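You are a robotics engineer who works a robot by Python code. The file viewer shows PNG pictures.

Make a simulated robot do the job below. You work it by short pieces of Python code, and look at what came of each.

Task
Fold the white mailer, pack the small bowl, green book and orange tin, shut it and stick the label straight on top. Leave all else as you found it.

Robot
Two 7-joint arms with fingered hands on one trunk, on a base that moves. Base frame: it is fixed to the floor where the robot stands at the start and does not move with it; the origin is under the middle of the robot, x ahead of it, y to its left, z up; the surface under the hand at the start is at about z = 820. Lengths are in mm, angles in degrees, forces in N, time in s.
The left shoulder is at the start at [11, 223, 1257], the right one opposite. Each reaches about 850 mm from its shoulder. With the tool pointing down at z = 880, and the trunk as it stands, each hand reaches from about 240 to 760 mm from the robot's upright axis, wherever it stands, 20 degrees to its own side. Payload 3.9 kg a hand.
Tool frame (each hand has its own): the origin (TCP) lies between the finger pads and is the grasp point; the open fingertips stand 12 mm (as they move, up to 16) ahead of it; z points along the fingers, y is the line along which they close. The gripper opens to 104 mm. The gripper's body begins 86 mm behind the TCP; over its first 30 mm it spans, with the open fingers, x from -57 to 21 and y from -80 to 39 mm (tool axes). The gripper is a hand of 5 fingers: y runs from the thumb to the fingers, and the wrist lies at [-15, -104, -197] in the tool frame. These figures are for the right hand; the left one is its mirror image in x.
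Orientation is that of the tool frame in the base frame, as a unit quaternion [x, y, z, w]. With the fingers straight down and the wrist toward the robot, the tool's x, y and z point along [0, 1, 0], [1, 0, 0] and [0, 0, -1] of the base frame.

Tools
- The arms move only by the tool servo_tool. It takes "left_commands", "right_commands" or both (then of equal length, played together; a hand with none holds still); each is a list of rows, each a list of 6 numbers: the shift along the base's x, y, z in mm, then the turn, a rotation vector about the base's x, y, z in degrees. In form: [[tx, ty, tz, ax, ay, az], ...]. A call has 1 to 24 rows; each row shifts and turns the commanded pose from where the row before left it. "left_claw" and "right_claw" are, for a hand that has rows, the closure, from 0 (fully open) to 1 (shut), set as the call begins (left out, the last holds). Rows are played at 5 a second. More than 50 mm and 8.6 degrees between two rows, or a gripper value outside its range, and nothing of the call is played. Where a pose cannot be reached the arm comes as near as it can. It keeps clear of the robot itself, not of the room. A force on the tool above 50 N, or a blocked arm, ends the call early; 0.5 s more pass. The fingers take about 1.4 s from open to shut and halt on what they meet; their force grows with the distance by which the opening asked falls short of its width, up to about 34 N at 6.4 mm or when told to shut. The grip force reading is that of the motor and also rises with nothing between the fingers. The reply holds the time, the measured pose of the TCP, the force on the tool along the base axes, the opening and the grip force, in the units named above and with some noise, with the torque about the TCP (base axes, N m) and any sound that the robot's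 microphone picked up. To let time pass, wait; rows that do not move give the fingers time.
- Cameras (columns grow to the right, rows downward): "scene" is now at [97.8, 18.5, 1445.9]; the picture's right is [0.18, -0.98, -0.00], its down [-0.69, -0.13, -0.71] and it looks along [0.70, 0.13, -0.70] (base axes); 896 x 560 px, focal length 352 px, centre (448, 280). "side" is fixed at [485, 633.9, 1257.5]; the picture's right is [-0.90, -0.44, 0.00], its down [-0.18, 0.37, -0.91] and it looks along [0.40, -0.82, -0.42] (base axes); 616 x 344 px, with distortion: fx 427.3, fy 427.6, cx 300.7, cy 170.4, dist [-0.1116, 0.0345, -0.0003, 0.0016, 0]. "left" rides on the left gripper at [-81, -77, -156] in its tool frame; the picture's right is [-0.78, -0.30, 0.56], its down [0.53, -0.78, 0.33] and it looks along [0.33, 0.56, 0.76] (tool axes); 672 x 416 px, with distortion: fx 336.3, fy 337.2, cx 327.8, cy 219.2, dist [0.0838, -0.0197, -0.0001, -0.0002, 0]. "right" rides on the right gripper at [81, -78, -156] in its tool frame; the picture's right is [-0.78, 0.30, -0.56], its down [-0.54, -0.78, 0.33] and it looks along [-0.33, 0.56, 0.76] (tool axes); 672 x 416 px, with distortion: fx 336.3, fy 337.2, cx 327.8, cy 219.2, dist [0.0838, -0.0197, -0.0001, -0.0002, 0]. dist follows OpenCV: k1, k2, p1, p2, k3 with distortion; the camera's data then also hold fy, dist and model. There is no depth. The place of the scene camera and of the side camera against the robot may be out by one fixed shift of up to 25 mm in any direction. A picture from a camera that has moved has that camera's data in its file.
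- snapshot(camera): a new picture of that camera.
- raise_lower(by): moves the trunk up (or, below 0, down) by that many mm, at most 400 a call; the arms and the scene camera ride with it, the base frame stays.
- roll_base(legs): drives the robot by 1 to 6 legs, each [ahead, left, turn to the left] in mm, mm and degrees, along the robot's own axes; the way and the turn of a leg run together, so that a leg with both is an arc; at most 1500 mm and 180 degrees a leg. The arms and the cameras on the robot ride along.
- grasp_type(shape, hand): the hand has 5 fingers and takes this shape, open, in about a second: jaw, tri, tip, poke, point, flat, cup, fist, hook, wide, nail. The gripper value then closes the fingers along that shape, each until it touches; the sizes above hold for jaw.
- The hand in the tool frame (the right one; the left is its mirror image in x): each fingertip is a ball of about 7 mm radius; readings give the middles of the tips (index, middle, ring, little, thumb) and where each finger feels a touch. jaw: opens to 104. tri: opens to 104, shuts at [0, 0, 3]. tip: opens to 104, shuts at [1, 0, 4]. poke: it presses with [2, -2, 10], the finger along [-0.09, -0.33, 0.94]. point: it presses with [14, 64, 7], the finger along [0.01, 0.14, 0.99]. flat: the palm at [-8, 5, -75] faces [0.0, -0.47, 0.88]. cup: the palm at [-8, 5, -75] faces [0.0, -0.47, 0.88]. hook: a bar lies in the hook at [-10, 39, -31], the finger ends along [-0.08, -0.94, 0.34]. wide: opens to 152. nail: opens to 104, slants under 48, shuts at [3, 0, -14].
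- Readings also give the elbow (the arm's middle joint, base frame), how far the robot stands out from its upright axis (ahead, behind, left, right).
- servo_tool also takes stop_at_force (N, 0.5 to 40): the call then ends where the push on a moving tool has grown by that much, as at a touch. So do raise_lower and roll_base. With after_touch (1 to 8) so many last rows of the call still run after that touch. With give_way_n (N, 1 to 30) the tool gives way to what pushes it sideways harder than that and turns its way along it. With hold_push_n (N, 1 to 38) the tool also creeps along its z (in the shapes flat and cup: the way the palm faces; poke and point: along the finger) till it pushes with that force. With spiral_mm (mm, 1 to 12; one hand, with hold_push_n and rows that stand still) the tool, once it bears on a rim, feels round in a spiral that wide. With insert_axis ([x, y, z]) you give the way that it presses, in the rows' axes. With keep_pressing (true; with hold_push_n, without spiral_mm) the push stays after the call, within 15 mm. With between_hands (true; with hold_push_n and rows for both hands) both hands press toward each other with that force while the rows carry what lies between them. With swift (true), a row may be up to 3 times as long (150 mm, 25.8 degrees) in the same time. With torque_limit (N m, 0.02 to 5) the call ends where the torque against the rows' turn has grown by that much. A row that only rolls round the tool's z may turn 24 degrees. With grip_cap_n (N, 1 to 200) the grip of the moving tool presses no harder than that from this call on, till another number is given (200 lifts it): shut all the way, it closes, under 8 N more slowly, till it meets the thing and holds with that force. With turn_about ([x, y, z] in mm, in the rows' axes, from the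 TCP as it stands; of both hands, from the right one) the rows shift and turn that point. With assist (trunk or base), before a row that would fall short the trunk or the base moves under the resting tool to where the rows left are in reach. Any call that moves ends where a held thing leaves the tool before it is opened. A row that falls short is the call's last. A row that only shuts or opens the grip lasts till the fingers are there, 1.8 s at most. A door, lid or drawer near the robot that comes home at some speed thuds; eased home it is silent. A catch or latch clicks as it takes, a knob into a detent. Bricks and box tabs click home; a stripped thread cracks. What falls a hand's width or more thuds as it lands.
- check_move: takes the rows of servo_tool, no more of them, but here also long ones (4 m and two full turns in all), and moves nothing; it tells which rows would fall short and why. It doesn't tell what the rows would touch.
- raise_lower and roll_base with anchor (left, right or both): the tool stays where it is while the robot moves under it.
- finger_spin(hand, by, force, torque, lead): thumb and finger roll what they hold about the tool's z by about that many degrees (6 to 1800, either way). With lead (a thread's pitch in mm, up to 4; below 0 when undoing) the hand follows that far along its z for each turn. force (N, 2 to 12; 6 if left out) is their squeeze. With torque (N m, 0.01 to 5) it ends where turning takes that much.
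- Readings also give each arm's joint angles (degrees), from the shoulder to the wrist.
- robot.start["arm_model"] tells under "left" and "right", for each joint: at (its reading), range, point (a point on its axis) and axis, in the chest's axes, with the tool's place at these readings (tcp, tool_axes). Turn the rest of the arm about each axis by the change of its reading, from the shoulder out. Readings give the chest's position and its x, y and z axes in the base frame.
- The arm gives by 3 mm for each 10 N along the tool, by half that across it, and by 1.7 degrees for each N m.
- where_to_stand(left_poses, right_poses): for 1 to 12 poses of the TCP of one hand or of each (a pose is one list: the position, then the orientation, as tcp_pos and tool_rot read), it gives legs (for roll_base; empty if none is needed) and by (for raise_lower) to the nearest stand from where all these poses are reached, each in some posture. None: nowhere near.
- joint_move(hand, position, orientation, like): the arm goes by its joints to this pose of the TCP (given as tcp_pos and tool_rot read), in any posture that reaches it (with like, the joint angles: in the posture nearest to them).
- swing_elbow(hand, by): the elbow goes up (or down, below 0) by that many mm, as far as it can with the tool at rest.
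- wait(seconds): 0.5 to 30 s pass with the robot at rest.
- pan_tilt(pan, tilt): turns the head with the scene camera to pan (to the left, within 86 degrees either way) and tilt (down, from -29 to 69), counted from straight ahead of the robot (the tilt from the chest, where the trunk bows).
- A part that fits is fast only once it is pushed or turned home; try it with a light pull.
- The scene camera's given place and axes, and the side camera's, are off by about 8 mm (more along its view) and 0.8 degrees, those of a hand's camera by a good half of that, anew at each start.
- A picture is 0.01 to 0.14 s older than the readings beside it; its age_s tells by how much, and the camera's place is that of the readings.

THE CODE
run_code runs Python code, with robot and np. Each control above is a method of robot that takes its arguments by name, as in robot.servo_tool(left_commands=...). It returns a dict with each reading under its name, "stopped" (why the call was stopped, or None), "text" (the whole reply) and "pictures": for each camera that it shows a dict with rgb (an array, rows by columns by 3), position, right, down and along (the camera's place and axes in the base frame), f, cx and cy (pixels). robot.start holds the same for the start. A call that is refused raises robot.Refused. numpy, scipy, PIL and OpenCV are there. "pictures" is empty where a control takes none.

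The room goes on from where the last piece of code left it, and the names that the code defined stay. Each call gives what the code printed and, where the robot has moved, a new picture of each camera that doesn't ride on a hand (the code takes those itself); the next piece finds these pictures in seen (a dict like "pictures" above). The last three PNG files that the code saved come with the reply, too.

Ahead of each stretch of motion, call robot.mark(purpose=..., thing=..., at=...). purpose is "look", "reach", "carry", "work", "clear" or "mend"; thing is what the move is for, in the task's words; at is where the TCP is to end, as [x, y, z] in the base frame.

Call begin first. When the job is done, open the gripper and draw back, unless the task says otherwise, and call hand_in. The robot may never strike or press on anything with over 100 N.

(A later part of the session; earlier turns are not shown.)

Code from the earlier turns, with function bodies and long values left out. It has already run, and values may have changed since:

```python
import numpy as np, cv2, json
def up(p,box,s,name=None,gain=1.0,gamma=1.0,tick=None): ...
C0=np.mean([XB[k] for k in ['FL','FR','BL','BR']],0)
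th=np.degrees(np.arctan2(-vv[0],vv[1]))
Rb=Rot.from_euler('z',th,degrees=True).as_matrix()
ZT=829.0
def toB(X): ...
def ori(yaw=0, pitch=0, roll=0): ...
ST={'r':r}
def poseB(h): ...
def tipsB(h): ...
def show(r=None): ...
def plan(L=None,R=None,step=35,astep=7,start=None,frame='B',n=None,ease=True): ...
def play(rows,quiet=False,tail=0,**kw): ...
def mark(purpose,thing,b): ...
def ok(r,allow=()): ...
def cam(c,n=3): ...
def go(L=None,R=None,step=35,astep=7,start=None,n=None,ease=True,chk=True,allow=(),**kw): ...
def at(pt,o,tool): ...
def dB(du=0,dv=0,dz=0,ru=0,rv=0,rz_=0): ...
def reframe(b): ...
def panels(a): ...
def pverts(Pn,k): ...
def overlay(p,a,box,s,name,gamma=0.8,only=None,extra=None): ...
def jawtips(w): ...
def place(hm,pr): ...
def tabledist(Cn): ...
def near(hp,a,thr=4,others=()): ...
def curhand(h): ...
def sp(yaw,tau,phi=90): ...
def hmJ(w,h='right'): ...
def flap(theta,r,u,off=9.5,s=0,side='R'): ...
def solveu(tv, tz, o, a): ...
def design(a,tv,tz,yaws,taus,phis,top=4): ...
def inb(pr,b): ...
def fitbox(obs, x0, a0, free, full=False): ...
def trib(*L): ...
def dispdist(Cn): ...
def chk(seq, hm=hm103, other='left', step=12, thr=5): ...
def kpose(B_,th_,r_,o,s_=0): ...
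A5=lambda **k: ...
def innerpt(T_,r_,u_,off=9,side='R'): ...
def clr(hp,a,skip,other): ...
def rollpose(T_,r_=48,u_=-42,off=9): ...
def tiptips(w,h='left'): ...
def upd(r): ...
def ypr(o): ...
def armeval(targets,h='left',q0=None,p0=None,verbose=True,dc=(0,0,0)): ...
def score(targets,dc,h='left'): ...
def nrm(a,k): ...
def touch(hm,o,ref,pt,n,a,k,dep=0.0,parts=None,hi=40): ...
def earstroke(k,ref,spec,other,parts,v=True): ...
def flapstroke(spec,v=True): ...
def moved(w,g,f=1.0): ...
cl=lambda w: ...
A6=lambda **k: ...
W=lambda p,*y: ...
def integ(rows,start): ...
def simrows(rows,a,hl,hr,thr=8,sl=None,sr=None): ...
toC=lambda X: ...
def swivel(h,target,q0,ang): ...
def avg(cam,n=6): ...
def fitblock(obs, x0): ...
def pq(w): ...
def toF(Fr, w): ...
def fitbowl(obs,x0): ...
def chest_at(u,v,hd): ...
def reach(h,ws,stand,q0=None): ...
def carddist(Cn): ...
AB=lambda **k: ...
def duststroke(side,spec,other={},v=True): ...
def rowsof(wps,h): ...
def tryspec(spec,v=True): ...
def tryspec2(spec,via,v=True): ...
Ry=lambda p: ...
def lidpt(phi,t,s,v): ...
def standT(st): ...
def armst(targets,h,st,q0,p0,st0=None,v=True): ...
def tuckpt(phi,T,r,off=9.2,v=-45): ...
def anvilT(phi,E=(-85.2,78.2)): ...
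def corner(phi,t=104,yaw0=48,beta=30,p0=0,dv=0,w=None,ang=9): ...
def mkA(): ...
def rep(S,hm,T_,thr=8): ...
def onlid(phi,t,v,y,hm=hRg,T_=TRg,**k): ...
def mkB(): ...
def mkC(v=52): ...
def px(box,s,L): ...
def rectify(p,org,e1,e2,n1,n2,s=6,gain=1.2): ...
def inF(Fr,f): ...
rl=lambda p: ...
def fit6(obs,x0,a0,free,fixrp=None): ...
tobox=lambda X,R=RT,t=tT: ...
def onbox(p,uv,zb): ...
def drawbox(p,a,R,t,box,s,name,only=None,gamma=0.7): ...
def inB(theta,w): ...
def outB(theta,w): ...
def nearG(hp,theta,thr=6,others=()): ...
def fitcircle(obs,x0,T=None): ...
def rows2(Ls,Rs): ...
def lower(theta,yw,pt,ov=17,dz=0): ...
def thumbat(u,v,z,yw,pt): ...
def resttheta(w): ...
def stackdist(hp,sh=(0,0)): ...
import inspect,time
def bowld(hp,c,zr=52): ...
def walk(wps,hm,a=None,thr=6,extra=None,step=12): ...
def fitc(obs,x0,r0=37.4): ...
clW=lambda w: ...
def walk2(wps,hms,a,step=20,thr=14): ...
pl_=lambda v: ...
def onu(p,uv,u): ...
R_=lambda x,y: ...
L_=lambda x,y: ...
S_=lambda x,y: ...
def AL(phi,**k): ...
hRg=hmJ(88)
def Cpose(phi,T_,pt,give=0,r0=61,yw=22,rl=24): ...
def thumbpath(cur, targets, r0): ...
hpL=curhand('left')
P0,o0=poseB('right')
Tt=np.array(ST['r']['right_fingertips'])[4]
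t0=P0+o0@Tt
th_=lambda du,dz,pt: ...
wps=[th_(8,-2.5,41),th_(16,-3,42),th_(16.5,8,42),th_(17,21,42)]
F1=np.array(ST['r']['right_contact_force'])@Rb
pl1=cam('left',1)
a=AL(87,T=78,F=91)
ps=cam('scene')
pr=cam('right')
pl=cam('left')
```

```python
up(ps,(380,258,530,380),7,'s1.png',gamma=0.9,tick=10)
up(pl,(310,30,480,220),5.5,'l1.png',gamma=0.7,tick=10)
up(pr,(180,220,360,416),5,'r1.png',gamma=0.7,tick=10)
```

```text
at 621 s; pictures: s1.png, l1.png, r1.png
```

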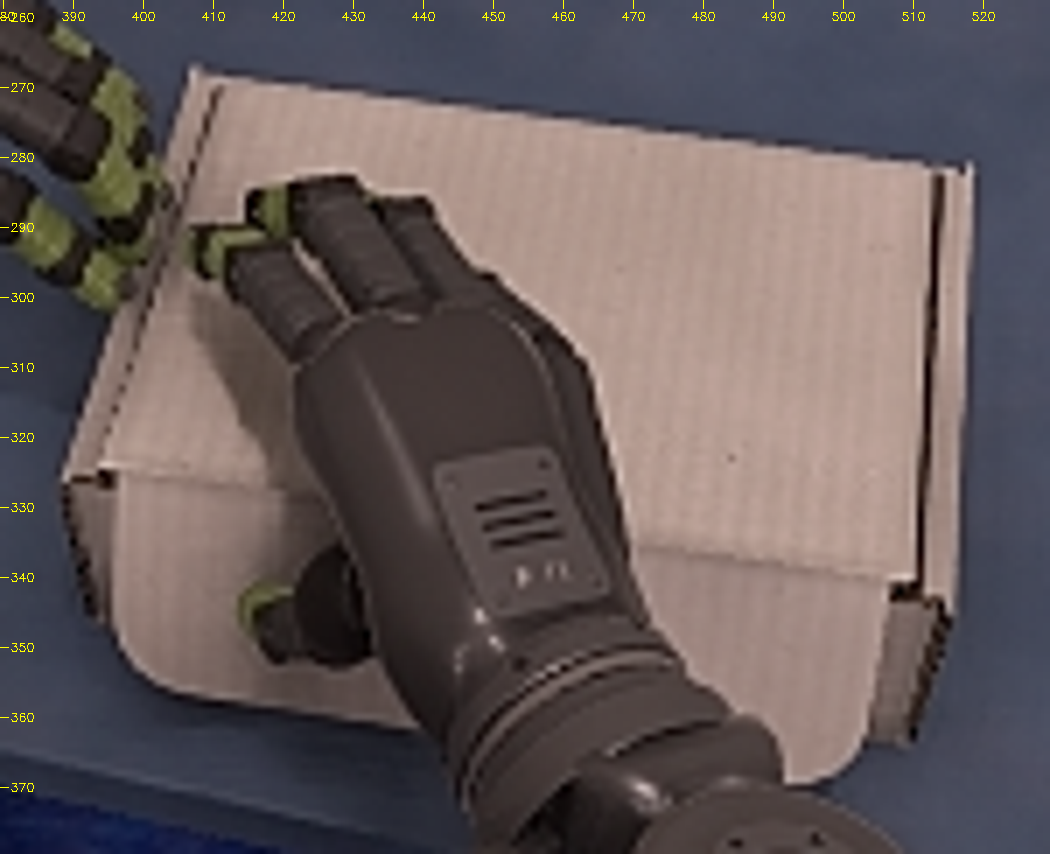

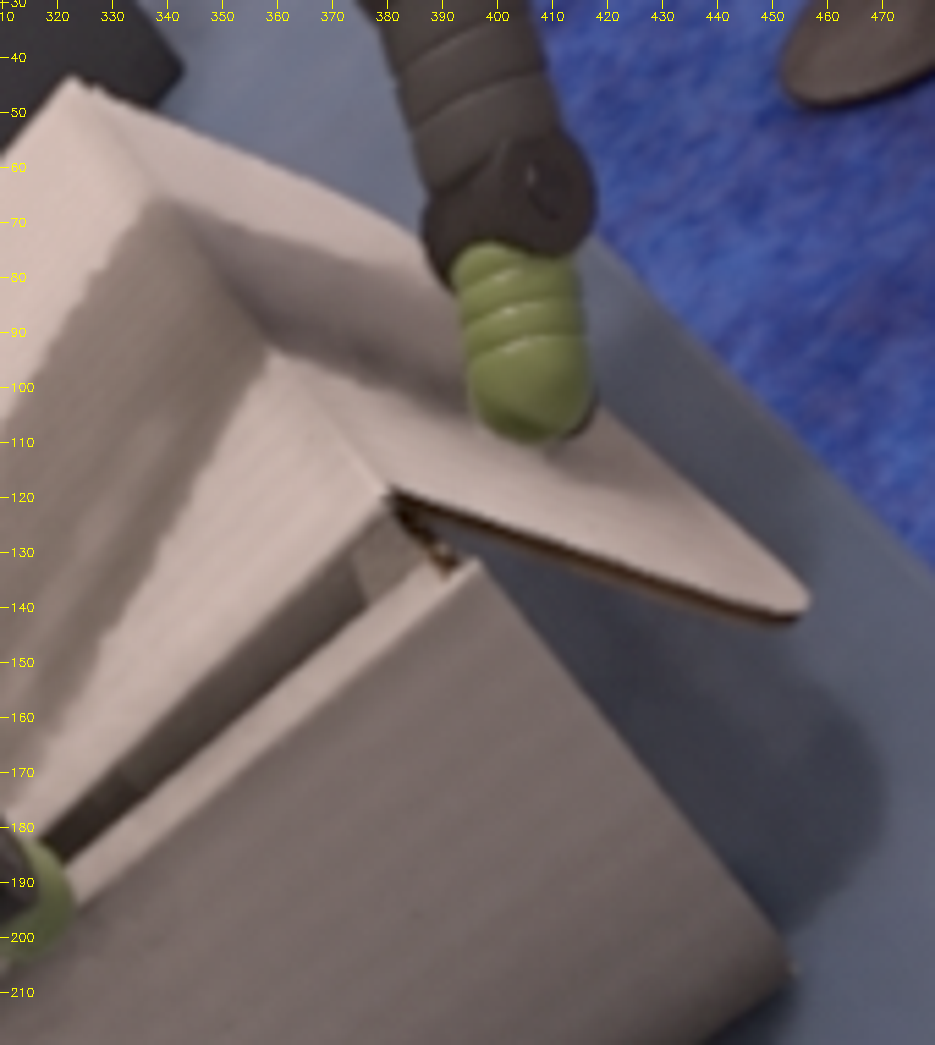

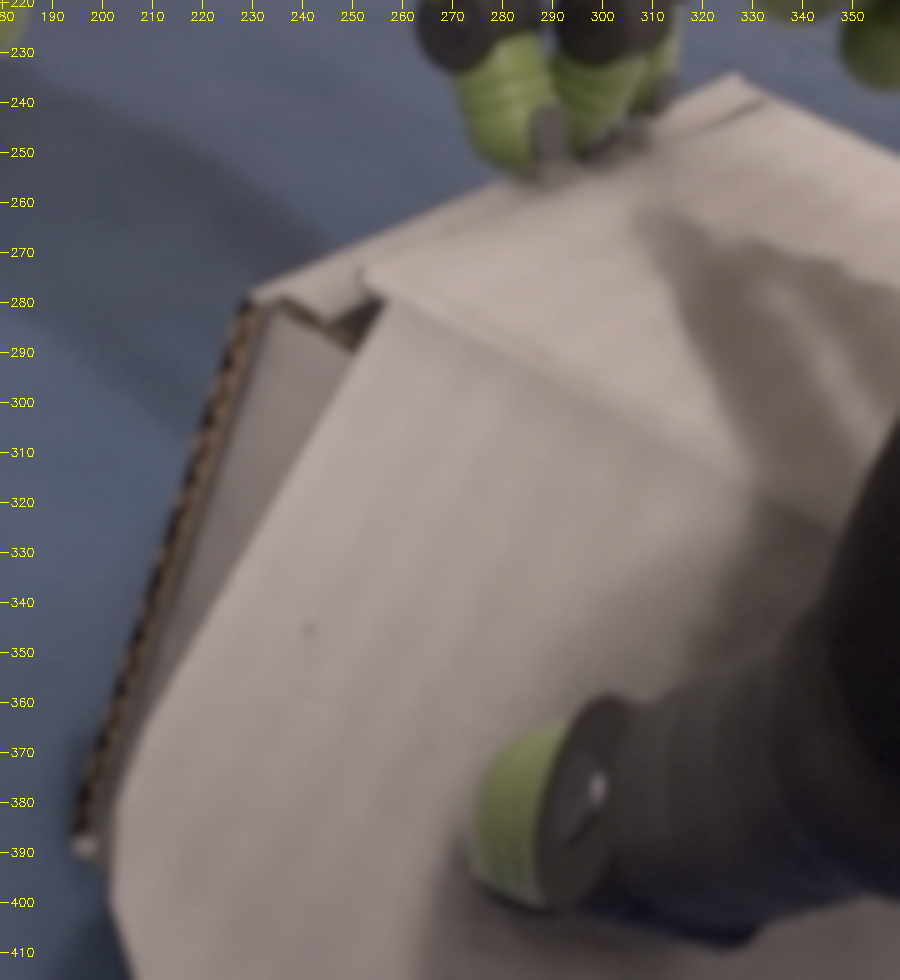

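```python
show()
obs=[(pr,(180,220,360,416),5,[('lid',150,110,364,275),('outL',78,78.5,248,293),('outL',78,-78.5,737,75),('lid',0,110,768,100),('outL',0,78.5,78,848),('tuck',52,105,117,805),('tuck',65,98,113,900)]),
(pl,(310,30,480,220),5.5,[('lid',150,110,381,490),('lid',150,-110,73,78),('tuck',71,85,810,598),('tuck',65,98,797,618),('outL',78,78.5,474,560),('outL',0,78.5,795,968)]),
(ps,(380,258,530,380),7,[('lid',150,110,101,467),('lid',150,-110,916,581),('lid',0,110,226,85),('lid',0,-110,935,174),('tuck',71,85,170,692),('tuck',71,-85,800,783),('outL',78,-78.5,195,68),('outR',78,78.5,971,165),('outR',78,-78.5,955,612),('outR',0,-78.5,912,742),('outL',78,78.5,63,478)])]
z_,a1=fitbox(obs,[15,0,5],AL(87,T=70,F=91),['B','L','T'])
for o in obs: fitbox([o],z_[:3],a1,['T'])
F8=(C0[0],C0[1],ZT,th); print('F8',F8)
```

```text
t 619.8 stopped None
l B [ -1.6 181.   71.1] ypr [-89.6  17.6   1.6] F [ 5.   3.1 21.8] M [-1.37 -0.14  0.36] w 97.7 g 0.1 jaw
r B [-50.2  67.9  94.1] ypr [21.6 41.9 24.3] F [-5.8 -2.3 -0.5] M [-0.06  0.25 -0.05] w 86.8 g 0.1 wide
  | left_touch: [-, [7.1, 61.8, 10.6], -, -, -]
  | right_touch: [-, -, -, -, [-6.2, -50.0, 9.6]]
  | right joints allow a turn about the tool's z of: [40.0, -310.0]
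  | stops so far: 2
pose [22.4  3.5  5.4] {'B': 93.4, 'L': 83.1, 'T': 67.3} rms 2.18 max 11.4
pose [24.   4.8  5.6] {'T': 65.1} rms 3.71 max 13.3
pose [22.5  2.4  5.5] {'T': 68.1} rms 1.59 max 4.1
pose [21.6  2.   5.9] {'T': 68.5} rms 0.67 max 2.1
F8 (np.float64(624.1635682282683), np.float64(-33.69910891547547), 820.2, np.float64(-21.95070875778062))
at 621 s; pictures: none, as the robot has not moved
```

```python
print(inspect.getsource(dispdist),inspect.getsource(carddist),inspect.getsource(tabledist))
reframe([22.0,2.8,5.6]); F9=(C0[0],C0[1],ZT,th)
show(); print(tipsB('right').round(1),tipsB('left').round(1))
z_,a1=fitbox(obs,[0,0,0],AL(87,T=70,F=91),['B','L','T'])
Pn=panels(a1); print('phi',a1['B']+a1['L']-90,pverts(Pn,'lid')[[0,1]].round(1),pverts(Pn,'tuck')[3].round(1))
A=Pn['tuck'][0]; tc=tipsB('right')[4]; print('thumb in tuck frame',((tc-A[:3,3])@A[:3,:3]).round(1))
P0,o0=poseB('right'); tch=P0+o0@np.array([-6.2,-50,9.6]); print('touch',tch.round(1),((tch-A[:3,3])@A[:3,:3]).round(1))
overlay(pl,a1,(330,40,480,170),7,'l1.png',only=('lid','tuck','front'),extra=[(tc,7),(tch,1)])
overlay(pr,a1,(180,220,360,416),5,'r1.png',only=('lid','tuck','front'),extra=[(tc,7),(tch,1)])
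overlay(ps,a1,(380,300,460,370),12,'s1.png',only=('lid','tuck','front'),extra=[(tc,7),(tch,1)])
```

```text
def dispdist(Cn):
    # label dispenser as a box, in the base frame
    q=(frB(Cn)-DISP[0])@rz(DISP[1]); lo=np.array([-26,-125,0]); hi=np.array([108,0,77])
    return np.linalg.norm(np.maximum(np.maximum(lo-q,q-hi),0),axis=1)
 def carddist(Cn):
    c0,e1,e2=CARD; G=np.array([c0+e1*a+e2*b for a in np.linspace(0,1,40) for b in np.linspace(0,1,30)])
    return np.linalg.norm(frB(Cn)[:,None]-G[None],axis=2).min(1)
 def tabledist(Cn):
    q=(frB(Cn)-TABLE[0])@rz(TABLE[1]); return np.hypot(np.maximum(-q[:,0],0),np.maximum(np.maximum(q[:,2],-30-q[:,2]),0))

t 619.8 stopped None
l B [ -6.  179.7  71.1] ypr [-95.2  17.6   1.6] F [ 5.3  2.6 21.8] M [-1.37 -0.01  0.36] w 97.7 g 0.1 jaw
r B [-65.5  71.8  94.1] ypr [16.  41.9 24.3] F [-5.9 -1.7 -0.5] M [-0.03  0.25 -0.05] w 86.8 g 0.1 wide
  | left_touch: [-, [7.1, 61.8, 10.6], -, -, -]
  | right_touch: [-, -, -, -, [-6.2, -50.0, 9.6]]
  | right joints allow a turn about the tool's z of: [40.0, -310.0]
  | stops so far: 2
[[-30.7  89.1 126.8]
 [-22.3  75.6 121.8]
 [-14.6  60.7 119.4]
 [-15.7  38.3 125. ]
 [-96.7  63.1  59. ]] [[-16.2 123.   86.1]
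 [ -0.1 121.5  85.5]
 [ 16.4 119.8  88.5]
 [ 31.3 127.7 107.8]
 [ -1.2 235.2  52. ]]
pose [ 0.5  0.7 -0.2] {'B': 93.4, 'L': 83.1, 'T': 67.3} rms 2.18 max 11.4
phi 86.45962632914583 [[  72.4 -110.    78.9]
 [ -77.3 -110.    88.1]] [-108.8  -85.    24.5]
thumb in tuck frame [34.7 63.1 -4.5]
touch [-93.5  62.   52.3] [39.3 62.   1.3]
at 621 s; pictures: l1.png, r1.png, s1.png
```

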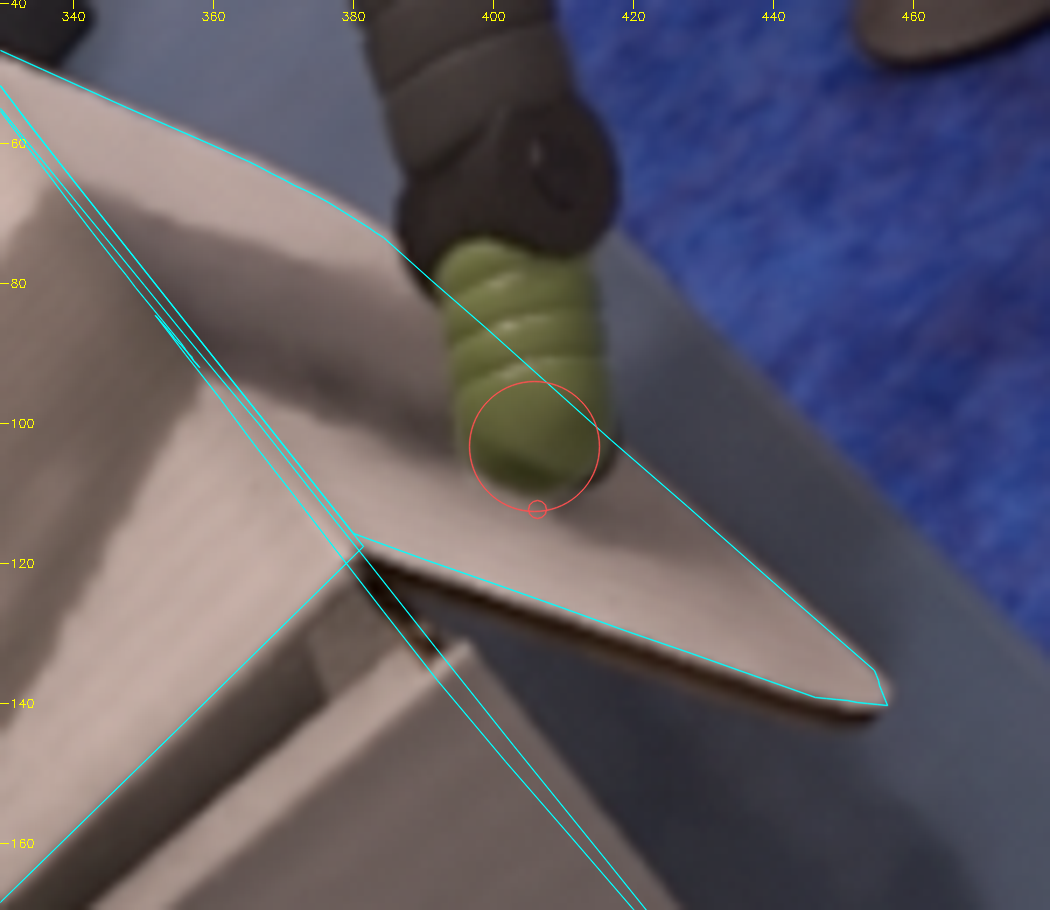

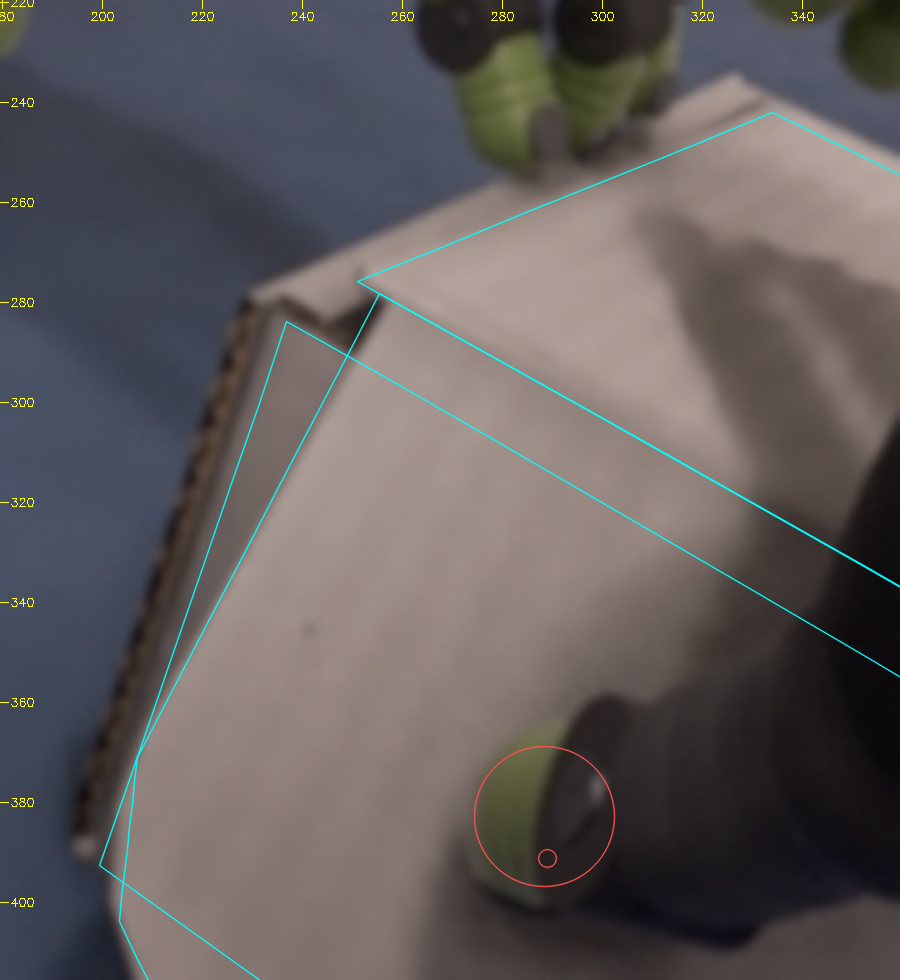

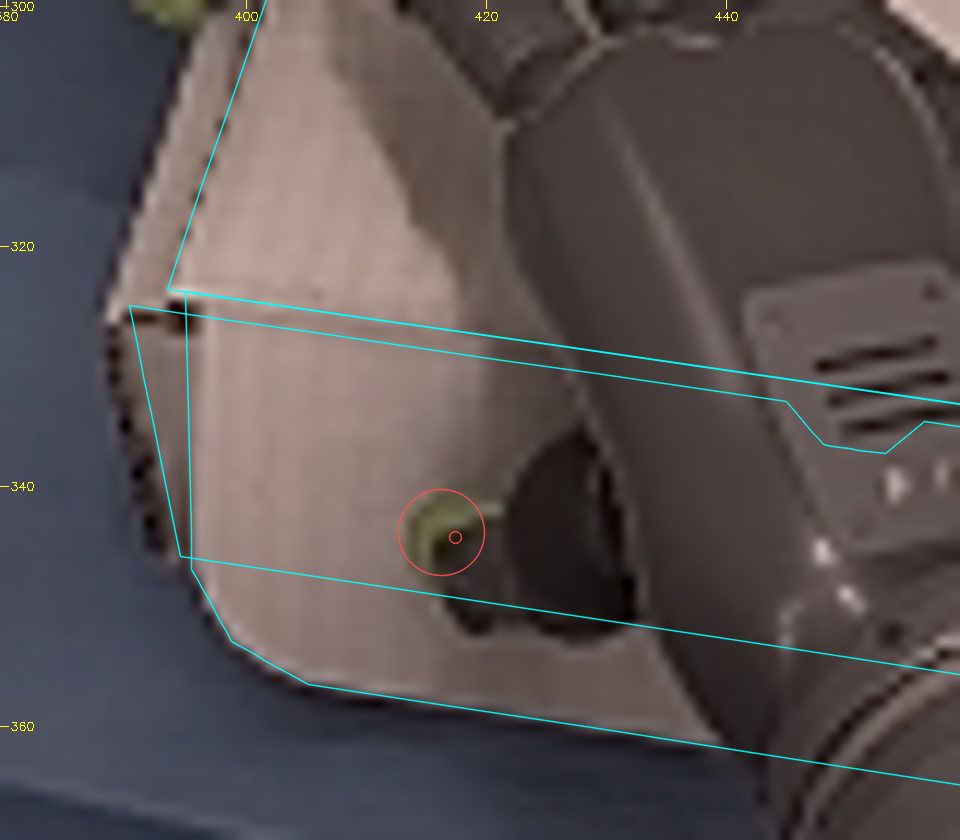

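```python
HG=np.array([72.6,0,79.])
def AL(phi,**k): return AB(**dict(dict(B=93.2,F=89,L=phi-3.2,dL=90,dR=90),**k))
x,y,hd=ST['r']['robot x, y, heading']; stc=np.r_[toB([x,y,0])[:2],hd-th]; print(stc,ST['r']['right_joint angles'])
hpL=curhand('left'); hRg=hmJ(88); TRg=jawtips(88)
nail=np.array([[4.5,-3.5,6.2],[-4.5,-3.5,6.2]])
def Tp(phi,T_,r_,y,v,give=3): return at(tuckpt(phi,T_,r_,off=6,v=v),ori(*y),TRg[4]+[0,-give,0])
for y in [(16,42,24),(0,40,10),(-8,40,15),(-15,40,24),(5,40,0),(-5,36,5),(10,40,-8)]:
  for v in (60,75):
    o=ori(*y); n=o.T@np.array([0.93,0,-0.37]); w1=Tp(87,55,58,y,v); w2=Tp(86.5,68,57,y,v); w3=Tp(60,105,54,y,v)
    c=robot.check_move(**plan(R=[w1,w2,w3],n=12,ease=False))['text'].split('\n')[0]
    print(y,v,'n',n.round(2),'nail %.1f'%(nail@n).max(),c[:110],'|',near(place(hRg,w2),AL(86.5,T=68),thr=6,others=[hpL]))
```

```text
[-487.49495535  -78.27759115   -5.24929124] [22.9, 8.4, -69.3, 91.6, -45.3, -29.7, 89.2]
(16, 42, 24) 60 n [-0.59  0.42  0.69] nail 5.5 every row is in reach | tuck:{tD: -4}
(16, 42, 24) 75 n [-0.59  0.42  0.69] nail 5.5 every row is in reach | tuck:{tD: -4} hand:iD-iD 23
(0, 40, 10) 60 n [-0.15  0.47  0.87] nail 4.4 every row is in reach | tuck:{tD: -4}
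(0, 40, 10) 75 n [-0.15  0.47  0.87] nail 4.4 every row is in reach | tuck:{tD: -4}
(-8, 40, 15) 60 n [-0.1   0.47  0.88] nail 4.3 every row is in reach | tuck:{tD: -4}
(-8, 40, 15) 75 n [-0.1   0.47  0.88] nail 4.3 every row is in reach | tuck:{tD: -4}
(-15, 40, 24) 60 n [-0.13  0.45  0.88] nail 4.5 every row is in reach | tuck:{tD: -4}
(-15, 40, 24) 75 n [-0.13  0.45  0.88] nail 4.5 every row is in reach | tuck:{tD: -4}
(5, 40, 0) 60 n [-0.08  0.47  0.88] nail 4.2 every row is in reach | tuck:{tD: -4}
(5, 40, 0) 75 n [-0.08  0.47  0.88] nail 4.2 every row is in reach | tuck:{tD: -4}
(-5, 36, 5) 60 n [0.01 0.53 0.85] nail 3.4 every row is in reach | tuck:{tD: -4}
(-5, 36, 5) 75 n [0.01 0.53 0.85] nail 3.4 every row is in reach | tuck:{tD: -4}
(10, 40, -8) 60 n [-0.04  0.46  0.89] nail 4.0 every row is in reach | tuck:{tD: -4}
(10, 40, -8) 75 n [-0.04  0.46  0.89] nail 4.0 every row is in reach | tuck:{tD: -4} hand:iD-iD 22
at 621 s; pictures: scene, side
```

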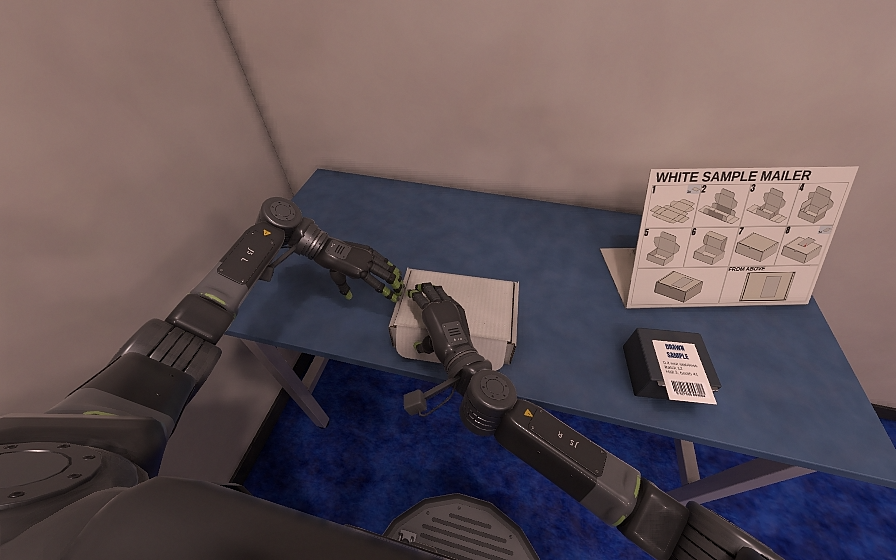

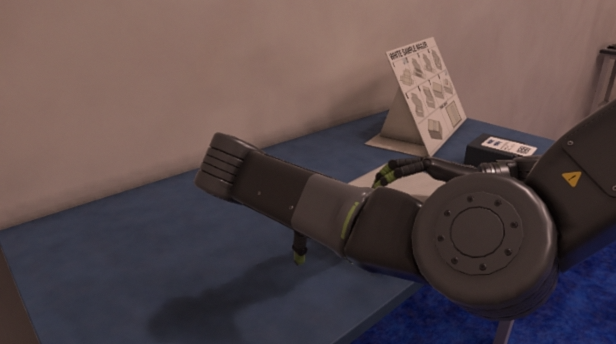

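```python
YO=(-4,37,6)
wps=[Tp(87,60,42,(8,40,17),66,give=1),Tp(87,54,55,YO,72,give=1),Tp(86.5,62,55,YO,72,give=2),Tp(86,68,55,YO,72,give=3)]
for w,a in zip(wps,[AL(87,T=60),AL(87,T=54),AL(86.5,T=62),AL(86,T=68)]): print(w[0].round(),near(place(hRg,w),a,thr=10,others=[hpL]))
mark('mend','white mailer tuck',wps[-1][0])
go(R=wps,step=7,astep=5)
def thumbinfo():
    P0,o0=poseB('right'); ft=np.array(ST['r']['right_fingertips'])[4]; tc=ST['r']['right_touch'] if 'right_touch' in ST['r'] else None
    print('thumb',(P0+o0@ft).round(1),'tool',ft.round(1),'touch',tc)
thumbinfo()
ps=cam('scene'); pr=cam('right'); pl=cam('left')
a=AL(86,T=68)
overlay(pl,a,(300,20,500,200),5,'l1.png',only=('lid','tuck'),extra=[(tipsB('right')[4],7)])
overlay(pr,a,(100,120,500,416),2.6,'r1.png',only=('lid','tuck'))
overlay(ps,a,(370,250,540,390),6,'s1.png',only=('lid','tuck','stripL','stripR'))
```

```text
[-67.  71.  90.] tuck:{tD: -3}
[-76.  69.  81.] tuck:{tD: -3}
[-70.  69.  78.] tuck:{tD: -4}
[-65.  69.  77.] tuck:{tD: -4}
t 624.0 stopped None
l B [ -6.9 178.7  72.5] ypr [-95.5  17.6   1.8] F [ 5.   4.  21.4] M [-1.36 -0.01  0.31] w 97.7 g 0.0 jaw
r B [-65.7  67.8  83.2] ypr [-3.5 36.8  5.4] F [-6.7 -2.3  9.7] M [-0.03  0.57  0.06] w 87.2 g 0.2 wide
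  | left_touch: [-, [8.0, 61.6, 11.5], -, -, -]
  | right_touch: [-, -, -, -, [-1.2, -49.7, 8.2]]
  | right joints allow a turn about the tool's z of: [0.0, -120.0]
  | stops so far: 2
thumb [-105.1   69.8   49.1] tool [ -0.7 -52.    3.6] touch [None, None, None, None, [-1.2, -49.7, 8.2]]
at 625 s; pictures: scene, side, l1.png, r1.png, s1.png
```

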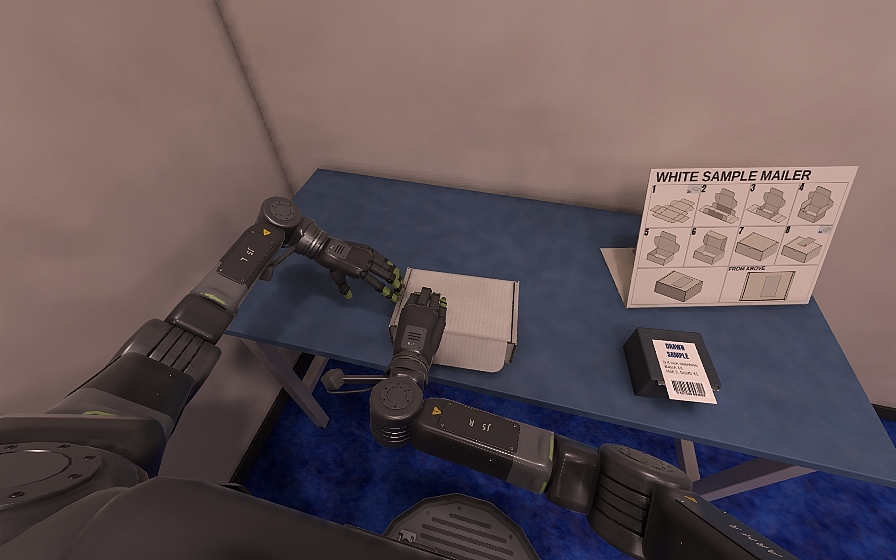

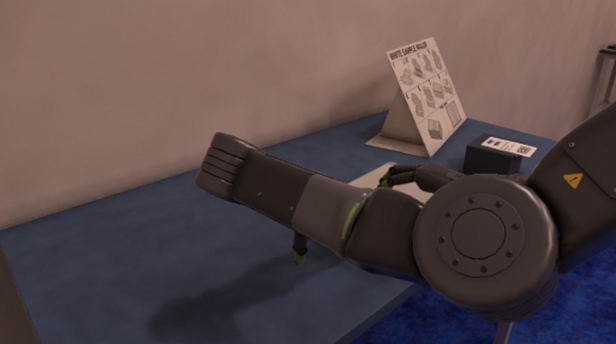

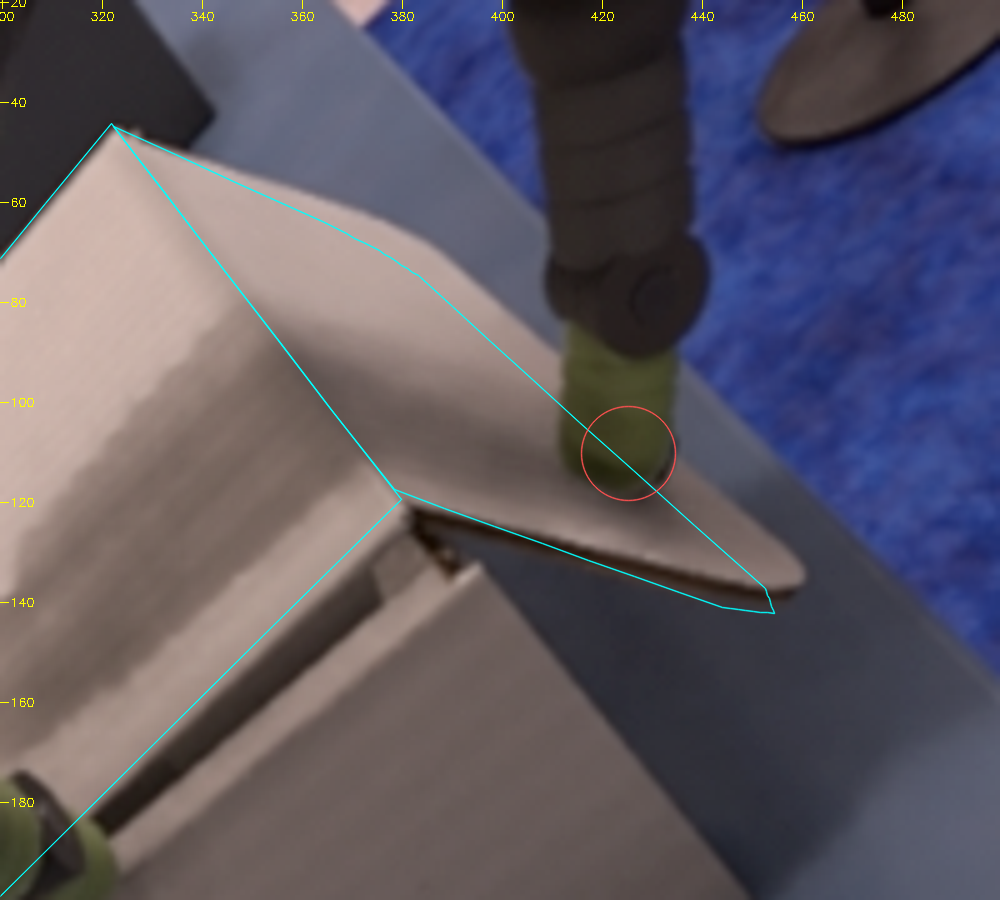

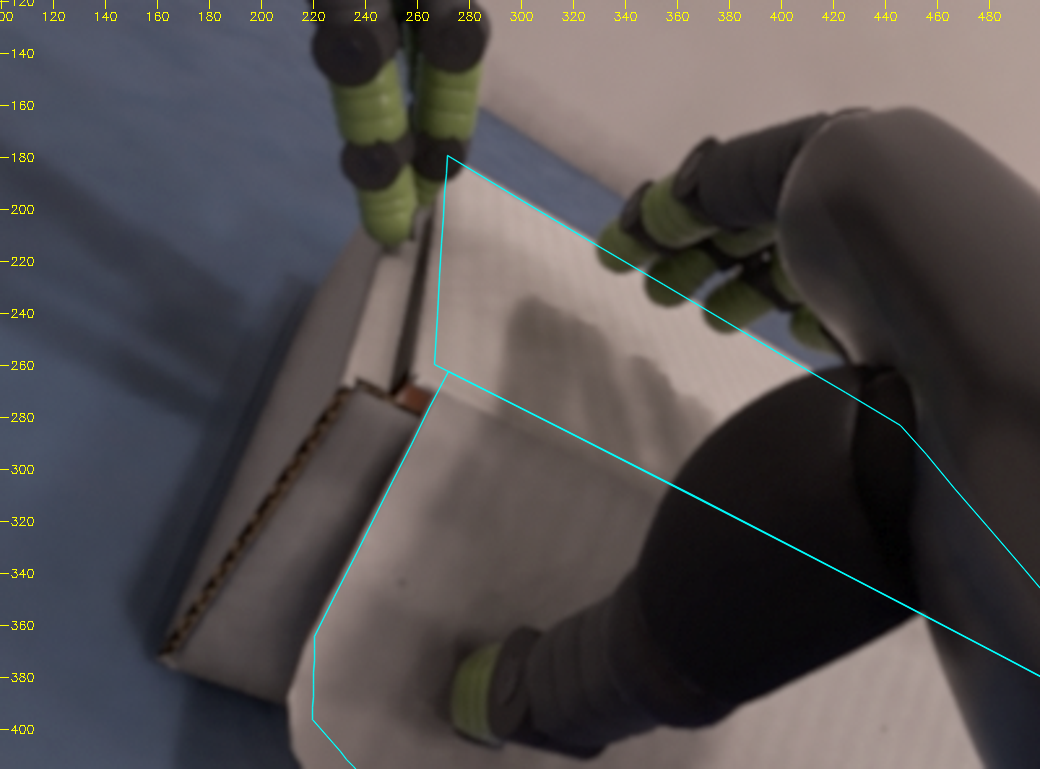

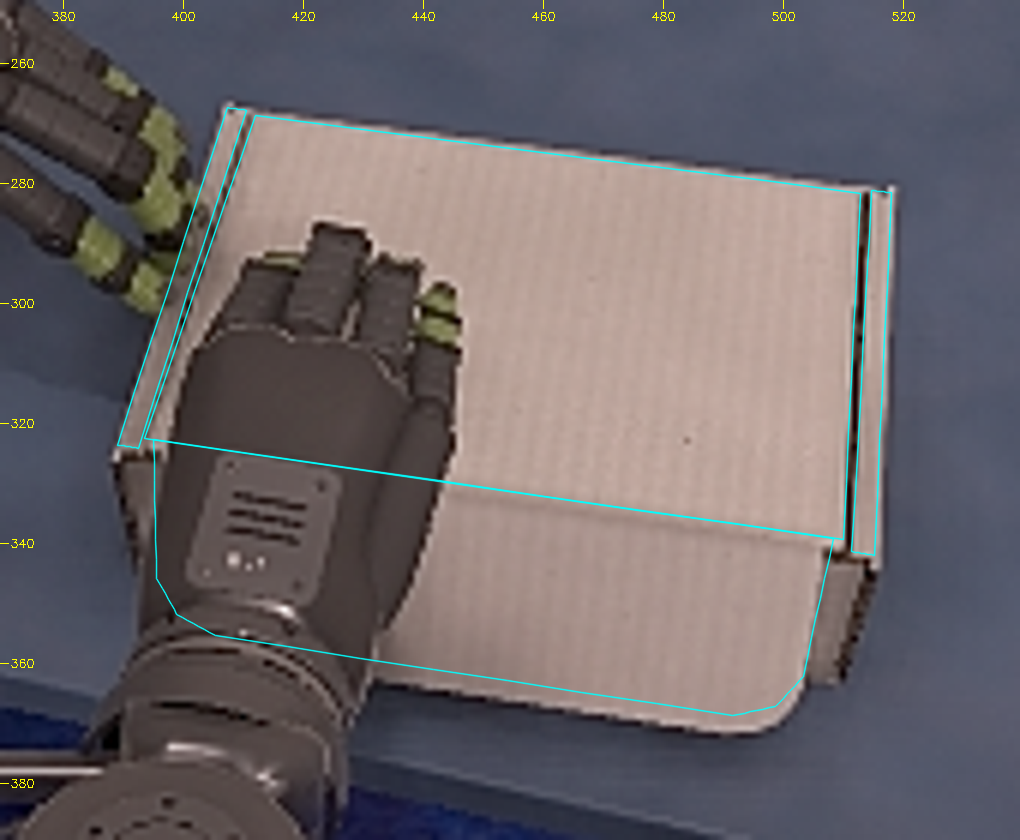

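```python
mark('work','white mailer tuck',poseB('right')[0]+[13.5,-2,23])
ok(play({'right_commands':[dB(1.2,-1,4),dB(1.5,-1,4),dB(2,0,3.5),dB(2.5,0,3.5),dB(3,0,4),dB(3,0,4.5)]}))
thumbinfo()
ps=cam('scene'); pr=cam('right'); pl=cam('left')
a=AL(79,T=82)
overlay(pl,a,(300,20,500,200),5,'l1.png',only=('lid','tuck'),extra=[(tipsB('right')[4],7)])
overlay(pr,a,(100,120,500,416),2.6,'r1.png',only=('lid','tuck'))
overlay(ps,a,(370,250,540,390),6,'s1.png',only=('lid','tuck','stripL','stripR'))
```

```text
t 626.4 stopped None
l B [ -6.4 180.6  71.5] ypr [-95.4  17.6   1.6] F [ 5.5  1.4 20.5] M [-1.33  0.05  0.37] w 97.4 g 0.1 jaw
r B [-53.2  67.  101.5] ypr [-3.3 36.9  5.5] F [-8.7  0.7  0. ] M [0.06 0.35 0.02] w 87.3 g 0.0 wide
  | left_touch: [-, [6.5, 61.5, 10.8], -, -, -]
  | right_touch: [-, -, -, -, [1.6, -52.5, 7.0]]
  | right joints allow a turn about the tool's z of: [10.0, -120.0]
  | stops so far: 2
thumb [-95.7  71.5  66.9] tool [  1.8 -54.9   2.3] touch [None, None, None, None, [1.6, -52.5, 7.0]]
at 627 s; pictures: scene, side, l1.png, r1.png, s1.png
```

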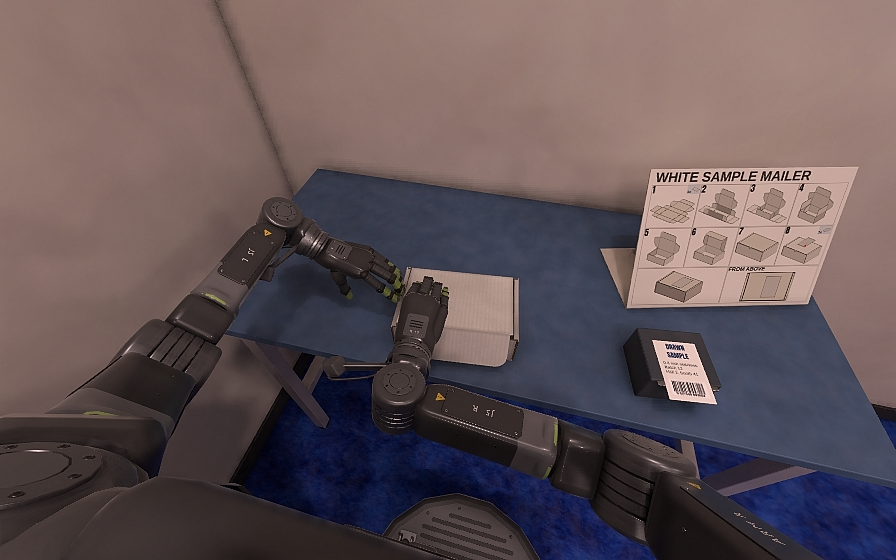

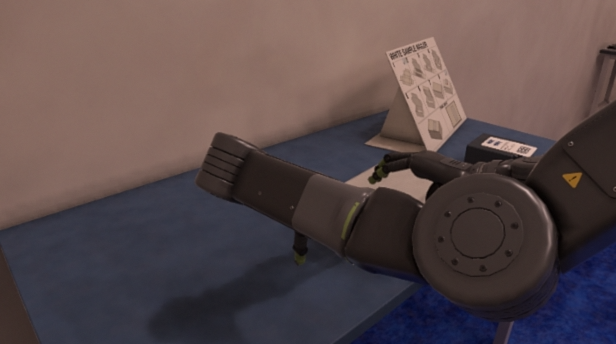

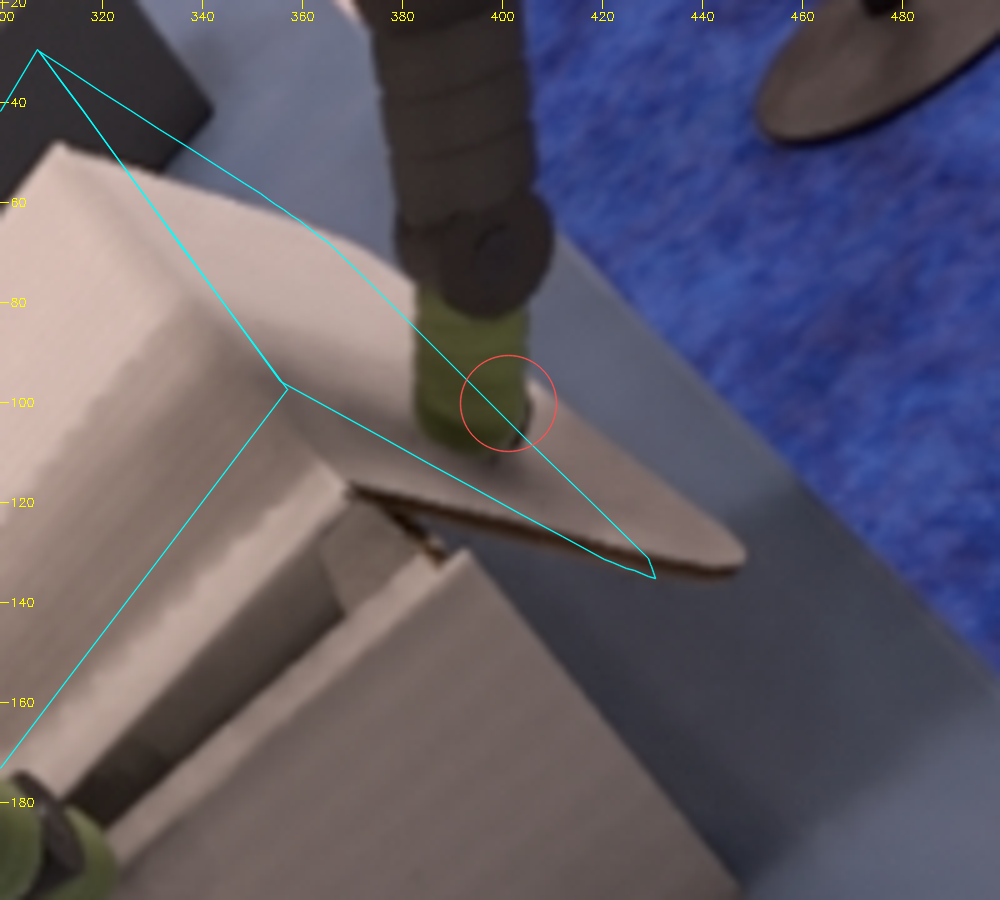

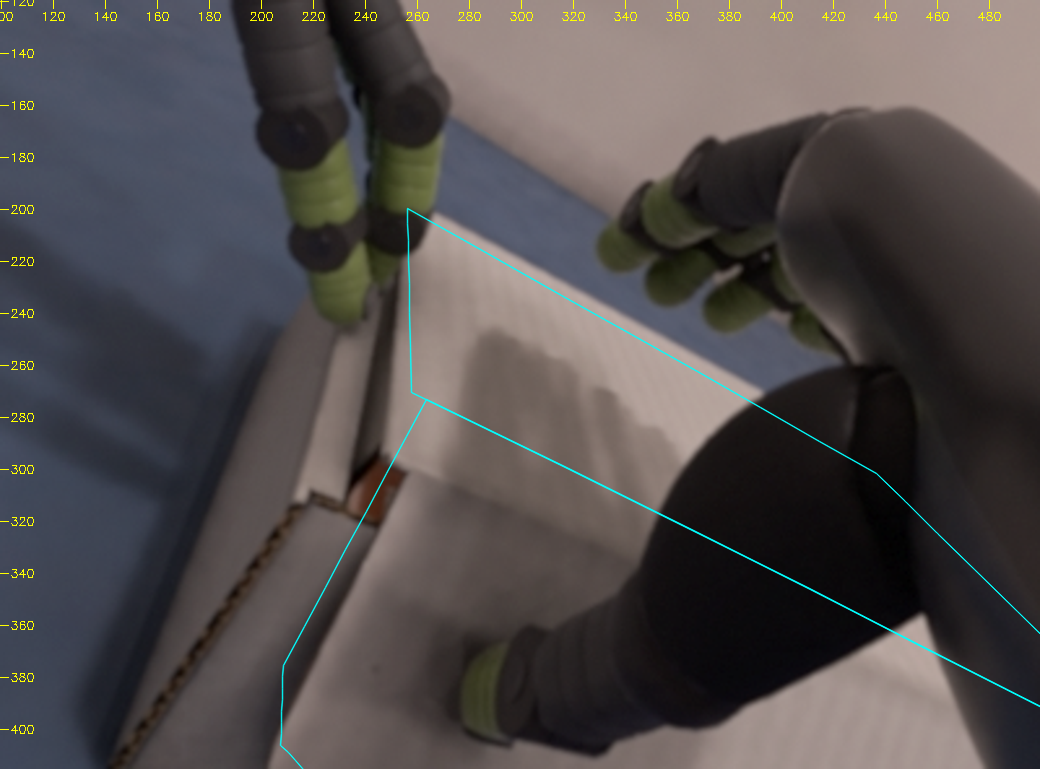

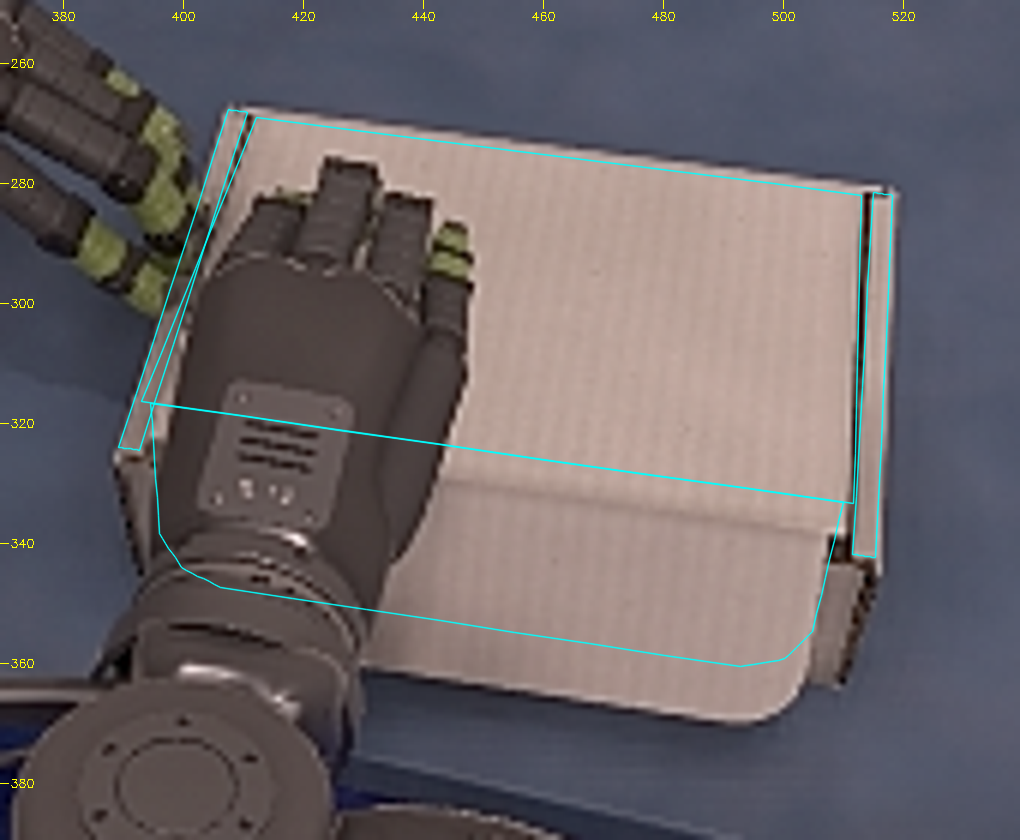

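```python
P0,o0=poseB('right')
D=trib((pl,px((300,20,500,200),5,[(497,255)])[0]),(pr,px((100,120,500,416),2.6,[(512,685)])[0])); print('DIP',D,(o0.T@(D-P0)).round(1))
Tc=trib((pl,px((300,20,500,200),5,[(470,405)])[0]),(pr,px((100,120,500,416),2.6,[(495,693)])[0])); print('tip',Tc,(o0.T@(Tc-P0)).round(1))
HG=np.array([80.,0,79.])
def AL(phi,**k): return AB(**dict(dict(B=87.8,F=86,L=phi+2.2,dL=90,dR=90),**k))
th_=lambda u,z,pt,v=72,yw=-3,rl=6:at([u,v,z],ori(yw,pt,rl),TRg[4])
wps=[th_(-108,67,35),th_(-128,69,31),th_(-148,72,28)]
for w,a in zip(wps,[AL(86,T=45),AL(80,T=42),AL(76,T=38)]): print(w[0].round(),(TRg@w[1].T+w[0]).round()[[0,1,2]].tolist(),near(place(hRg,w),a,thr=10,others=[hpL]))
print(robot.check_move(**plan(R=wps+[th_(-112,80,28),th_(-78,89,28),th_(-78,89,10)],n=20,ease=False))['text'].split('\n')[0])
print(pverts(panels(AL(76,T=38)),'tuck')[3].round())
```

```text
DIP [-104.9   75.6   86.2] [  7.3 -50.8 -18.4]
tip [-91.8  68.6  69.3] [ -0.9 -50.2   2.5]
[-67.  70.  98.] [[-24.0, 74.0, 125.0], [-23.0, 57.0, 123.0], [-25.0, 40.0, 125.0]] tuck:{tD: -1}
[-85.  70.  97.] [[-40.0, 73.0, 121.0], [-39.0, 57.0, 119.0], [-41.0, 39.0, 121.0]] tuck:{tD: -8}
[-104.   69.   98.] [[-58.0, 73.0, 119.0], [-57.0, 56.0, 117.0], [-59.0, 39.0, 120.0]] lid:{iD: -2, mD: -4, rD: -2, lD: 10} tuck:{iD: 1, mD: 1, rD: 0, lD: 10}
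every row is in reach
[-130.  -85.   86.]
at 627 s; pictures: scene, side
```

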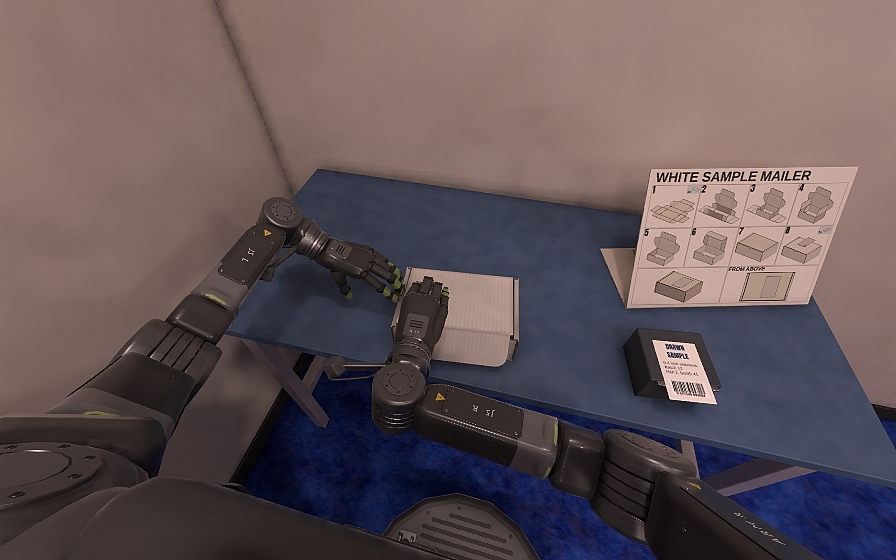

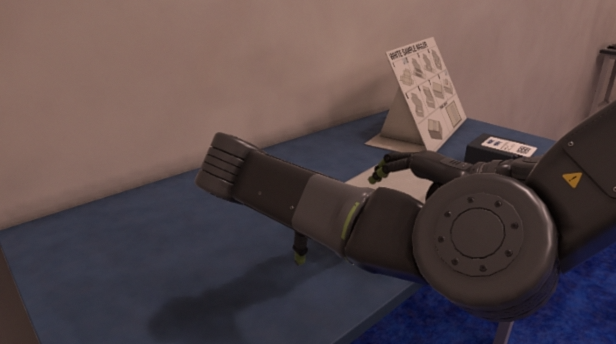

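```python
wps=[th_(-110,67,35),th_(-131,69,31),th_(-151,72,28)]
mark('mend','white mailer tuck',wps[-1][0])
go(R=wps,step=9,astep=4)
thumbinfo(); print(tipsB('right').round(1))
ps=cam('scene'); pr=cam('right'); pl=cam('left')
a=AL(77,T=38)
overlay(pl,a,(280,0,540,200),4,'l1.png',only=('lid','tuck'),extra=[(tipsB('right')[4],7)])
overlay(pr,a,(100,120,500,416),2.6,'r1.png',only=('lid','tuck'))
overlay(ps,a,(370,250,540,390),6,'s1.png',only=('lid','tuck','stripL','stripR'))
```

```text
t 630.1 stopped None
l B [ -6.9 178.3  71.1] ypr [-95.6  17.8   1.8] F [ 4.1  1.  21.8] M [-1.37 -0.01  0.24] w 98.0 g 0.0 jaw
r B [-101.9   66.9   97.3] ypr [-3.3 28.7  6.2] F [-0.2 -0.2  1. ] M [-0.03 -0.03 -0.03] w 86.6 g 0.1 wide
  | left_touch: [-, [6.2, 61.7, 10.8], -, -, -]
  | right_touch: [-, [-11.8, 47.1, 8.6], -, -, -]
  | right joints allow a turn about the tool's z of: [0.0, -120.0]
  | stops so far: 2
thumb [-146.1   69.9   70. ] tool [  0.2 -52.    2.7] touch [None, [-11.8, 47.1, 8.6], None, None, None]
[[ -55.8   70.5  118.5]
 [ -55.3   53.8  118.1]
 [ -57.1   37.   118.7]
 [ -66.8   20.2  131.2]
 [-146.1   69.9   70. ]]
at 632 s; pictures: scene, side, l1.png, r1.png, s1.png
```

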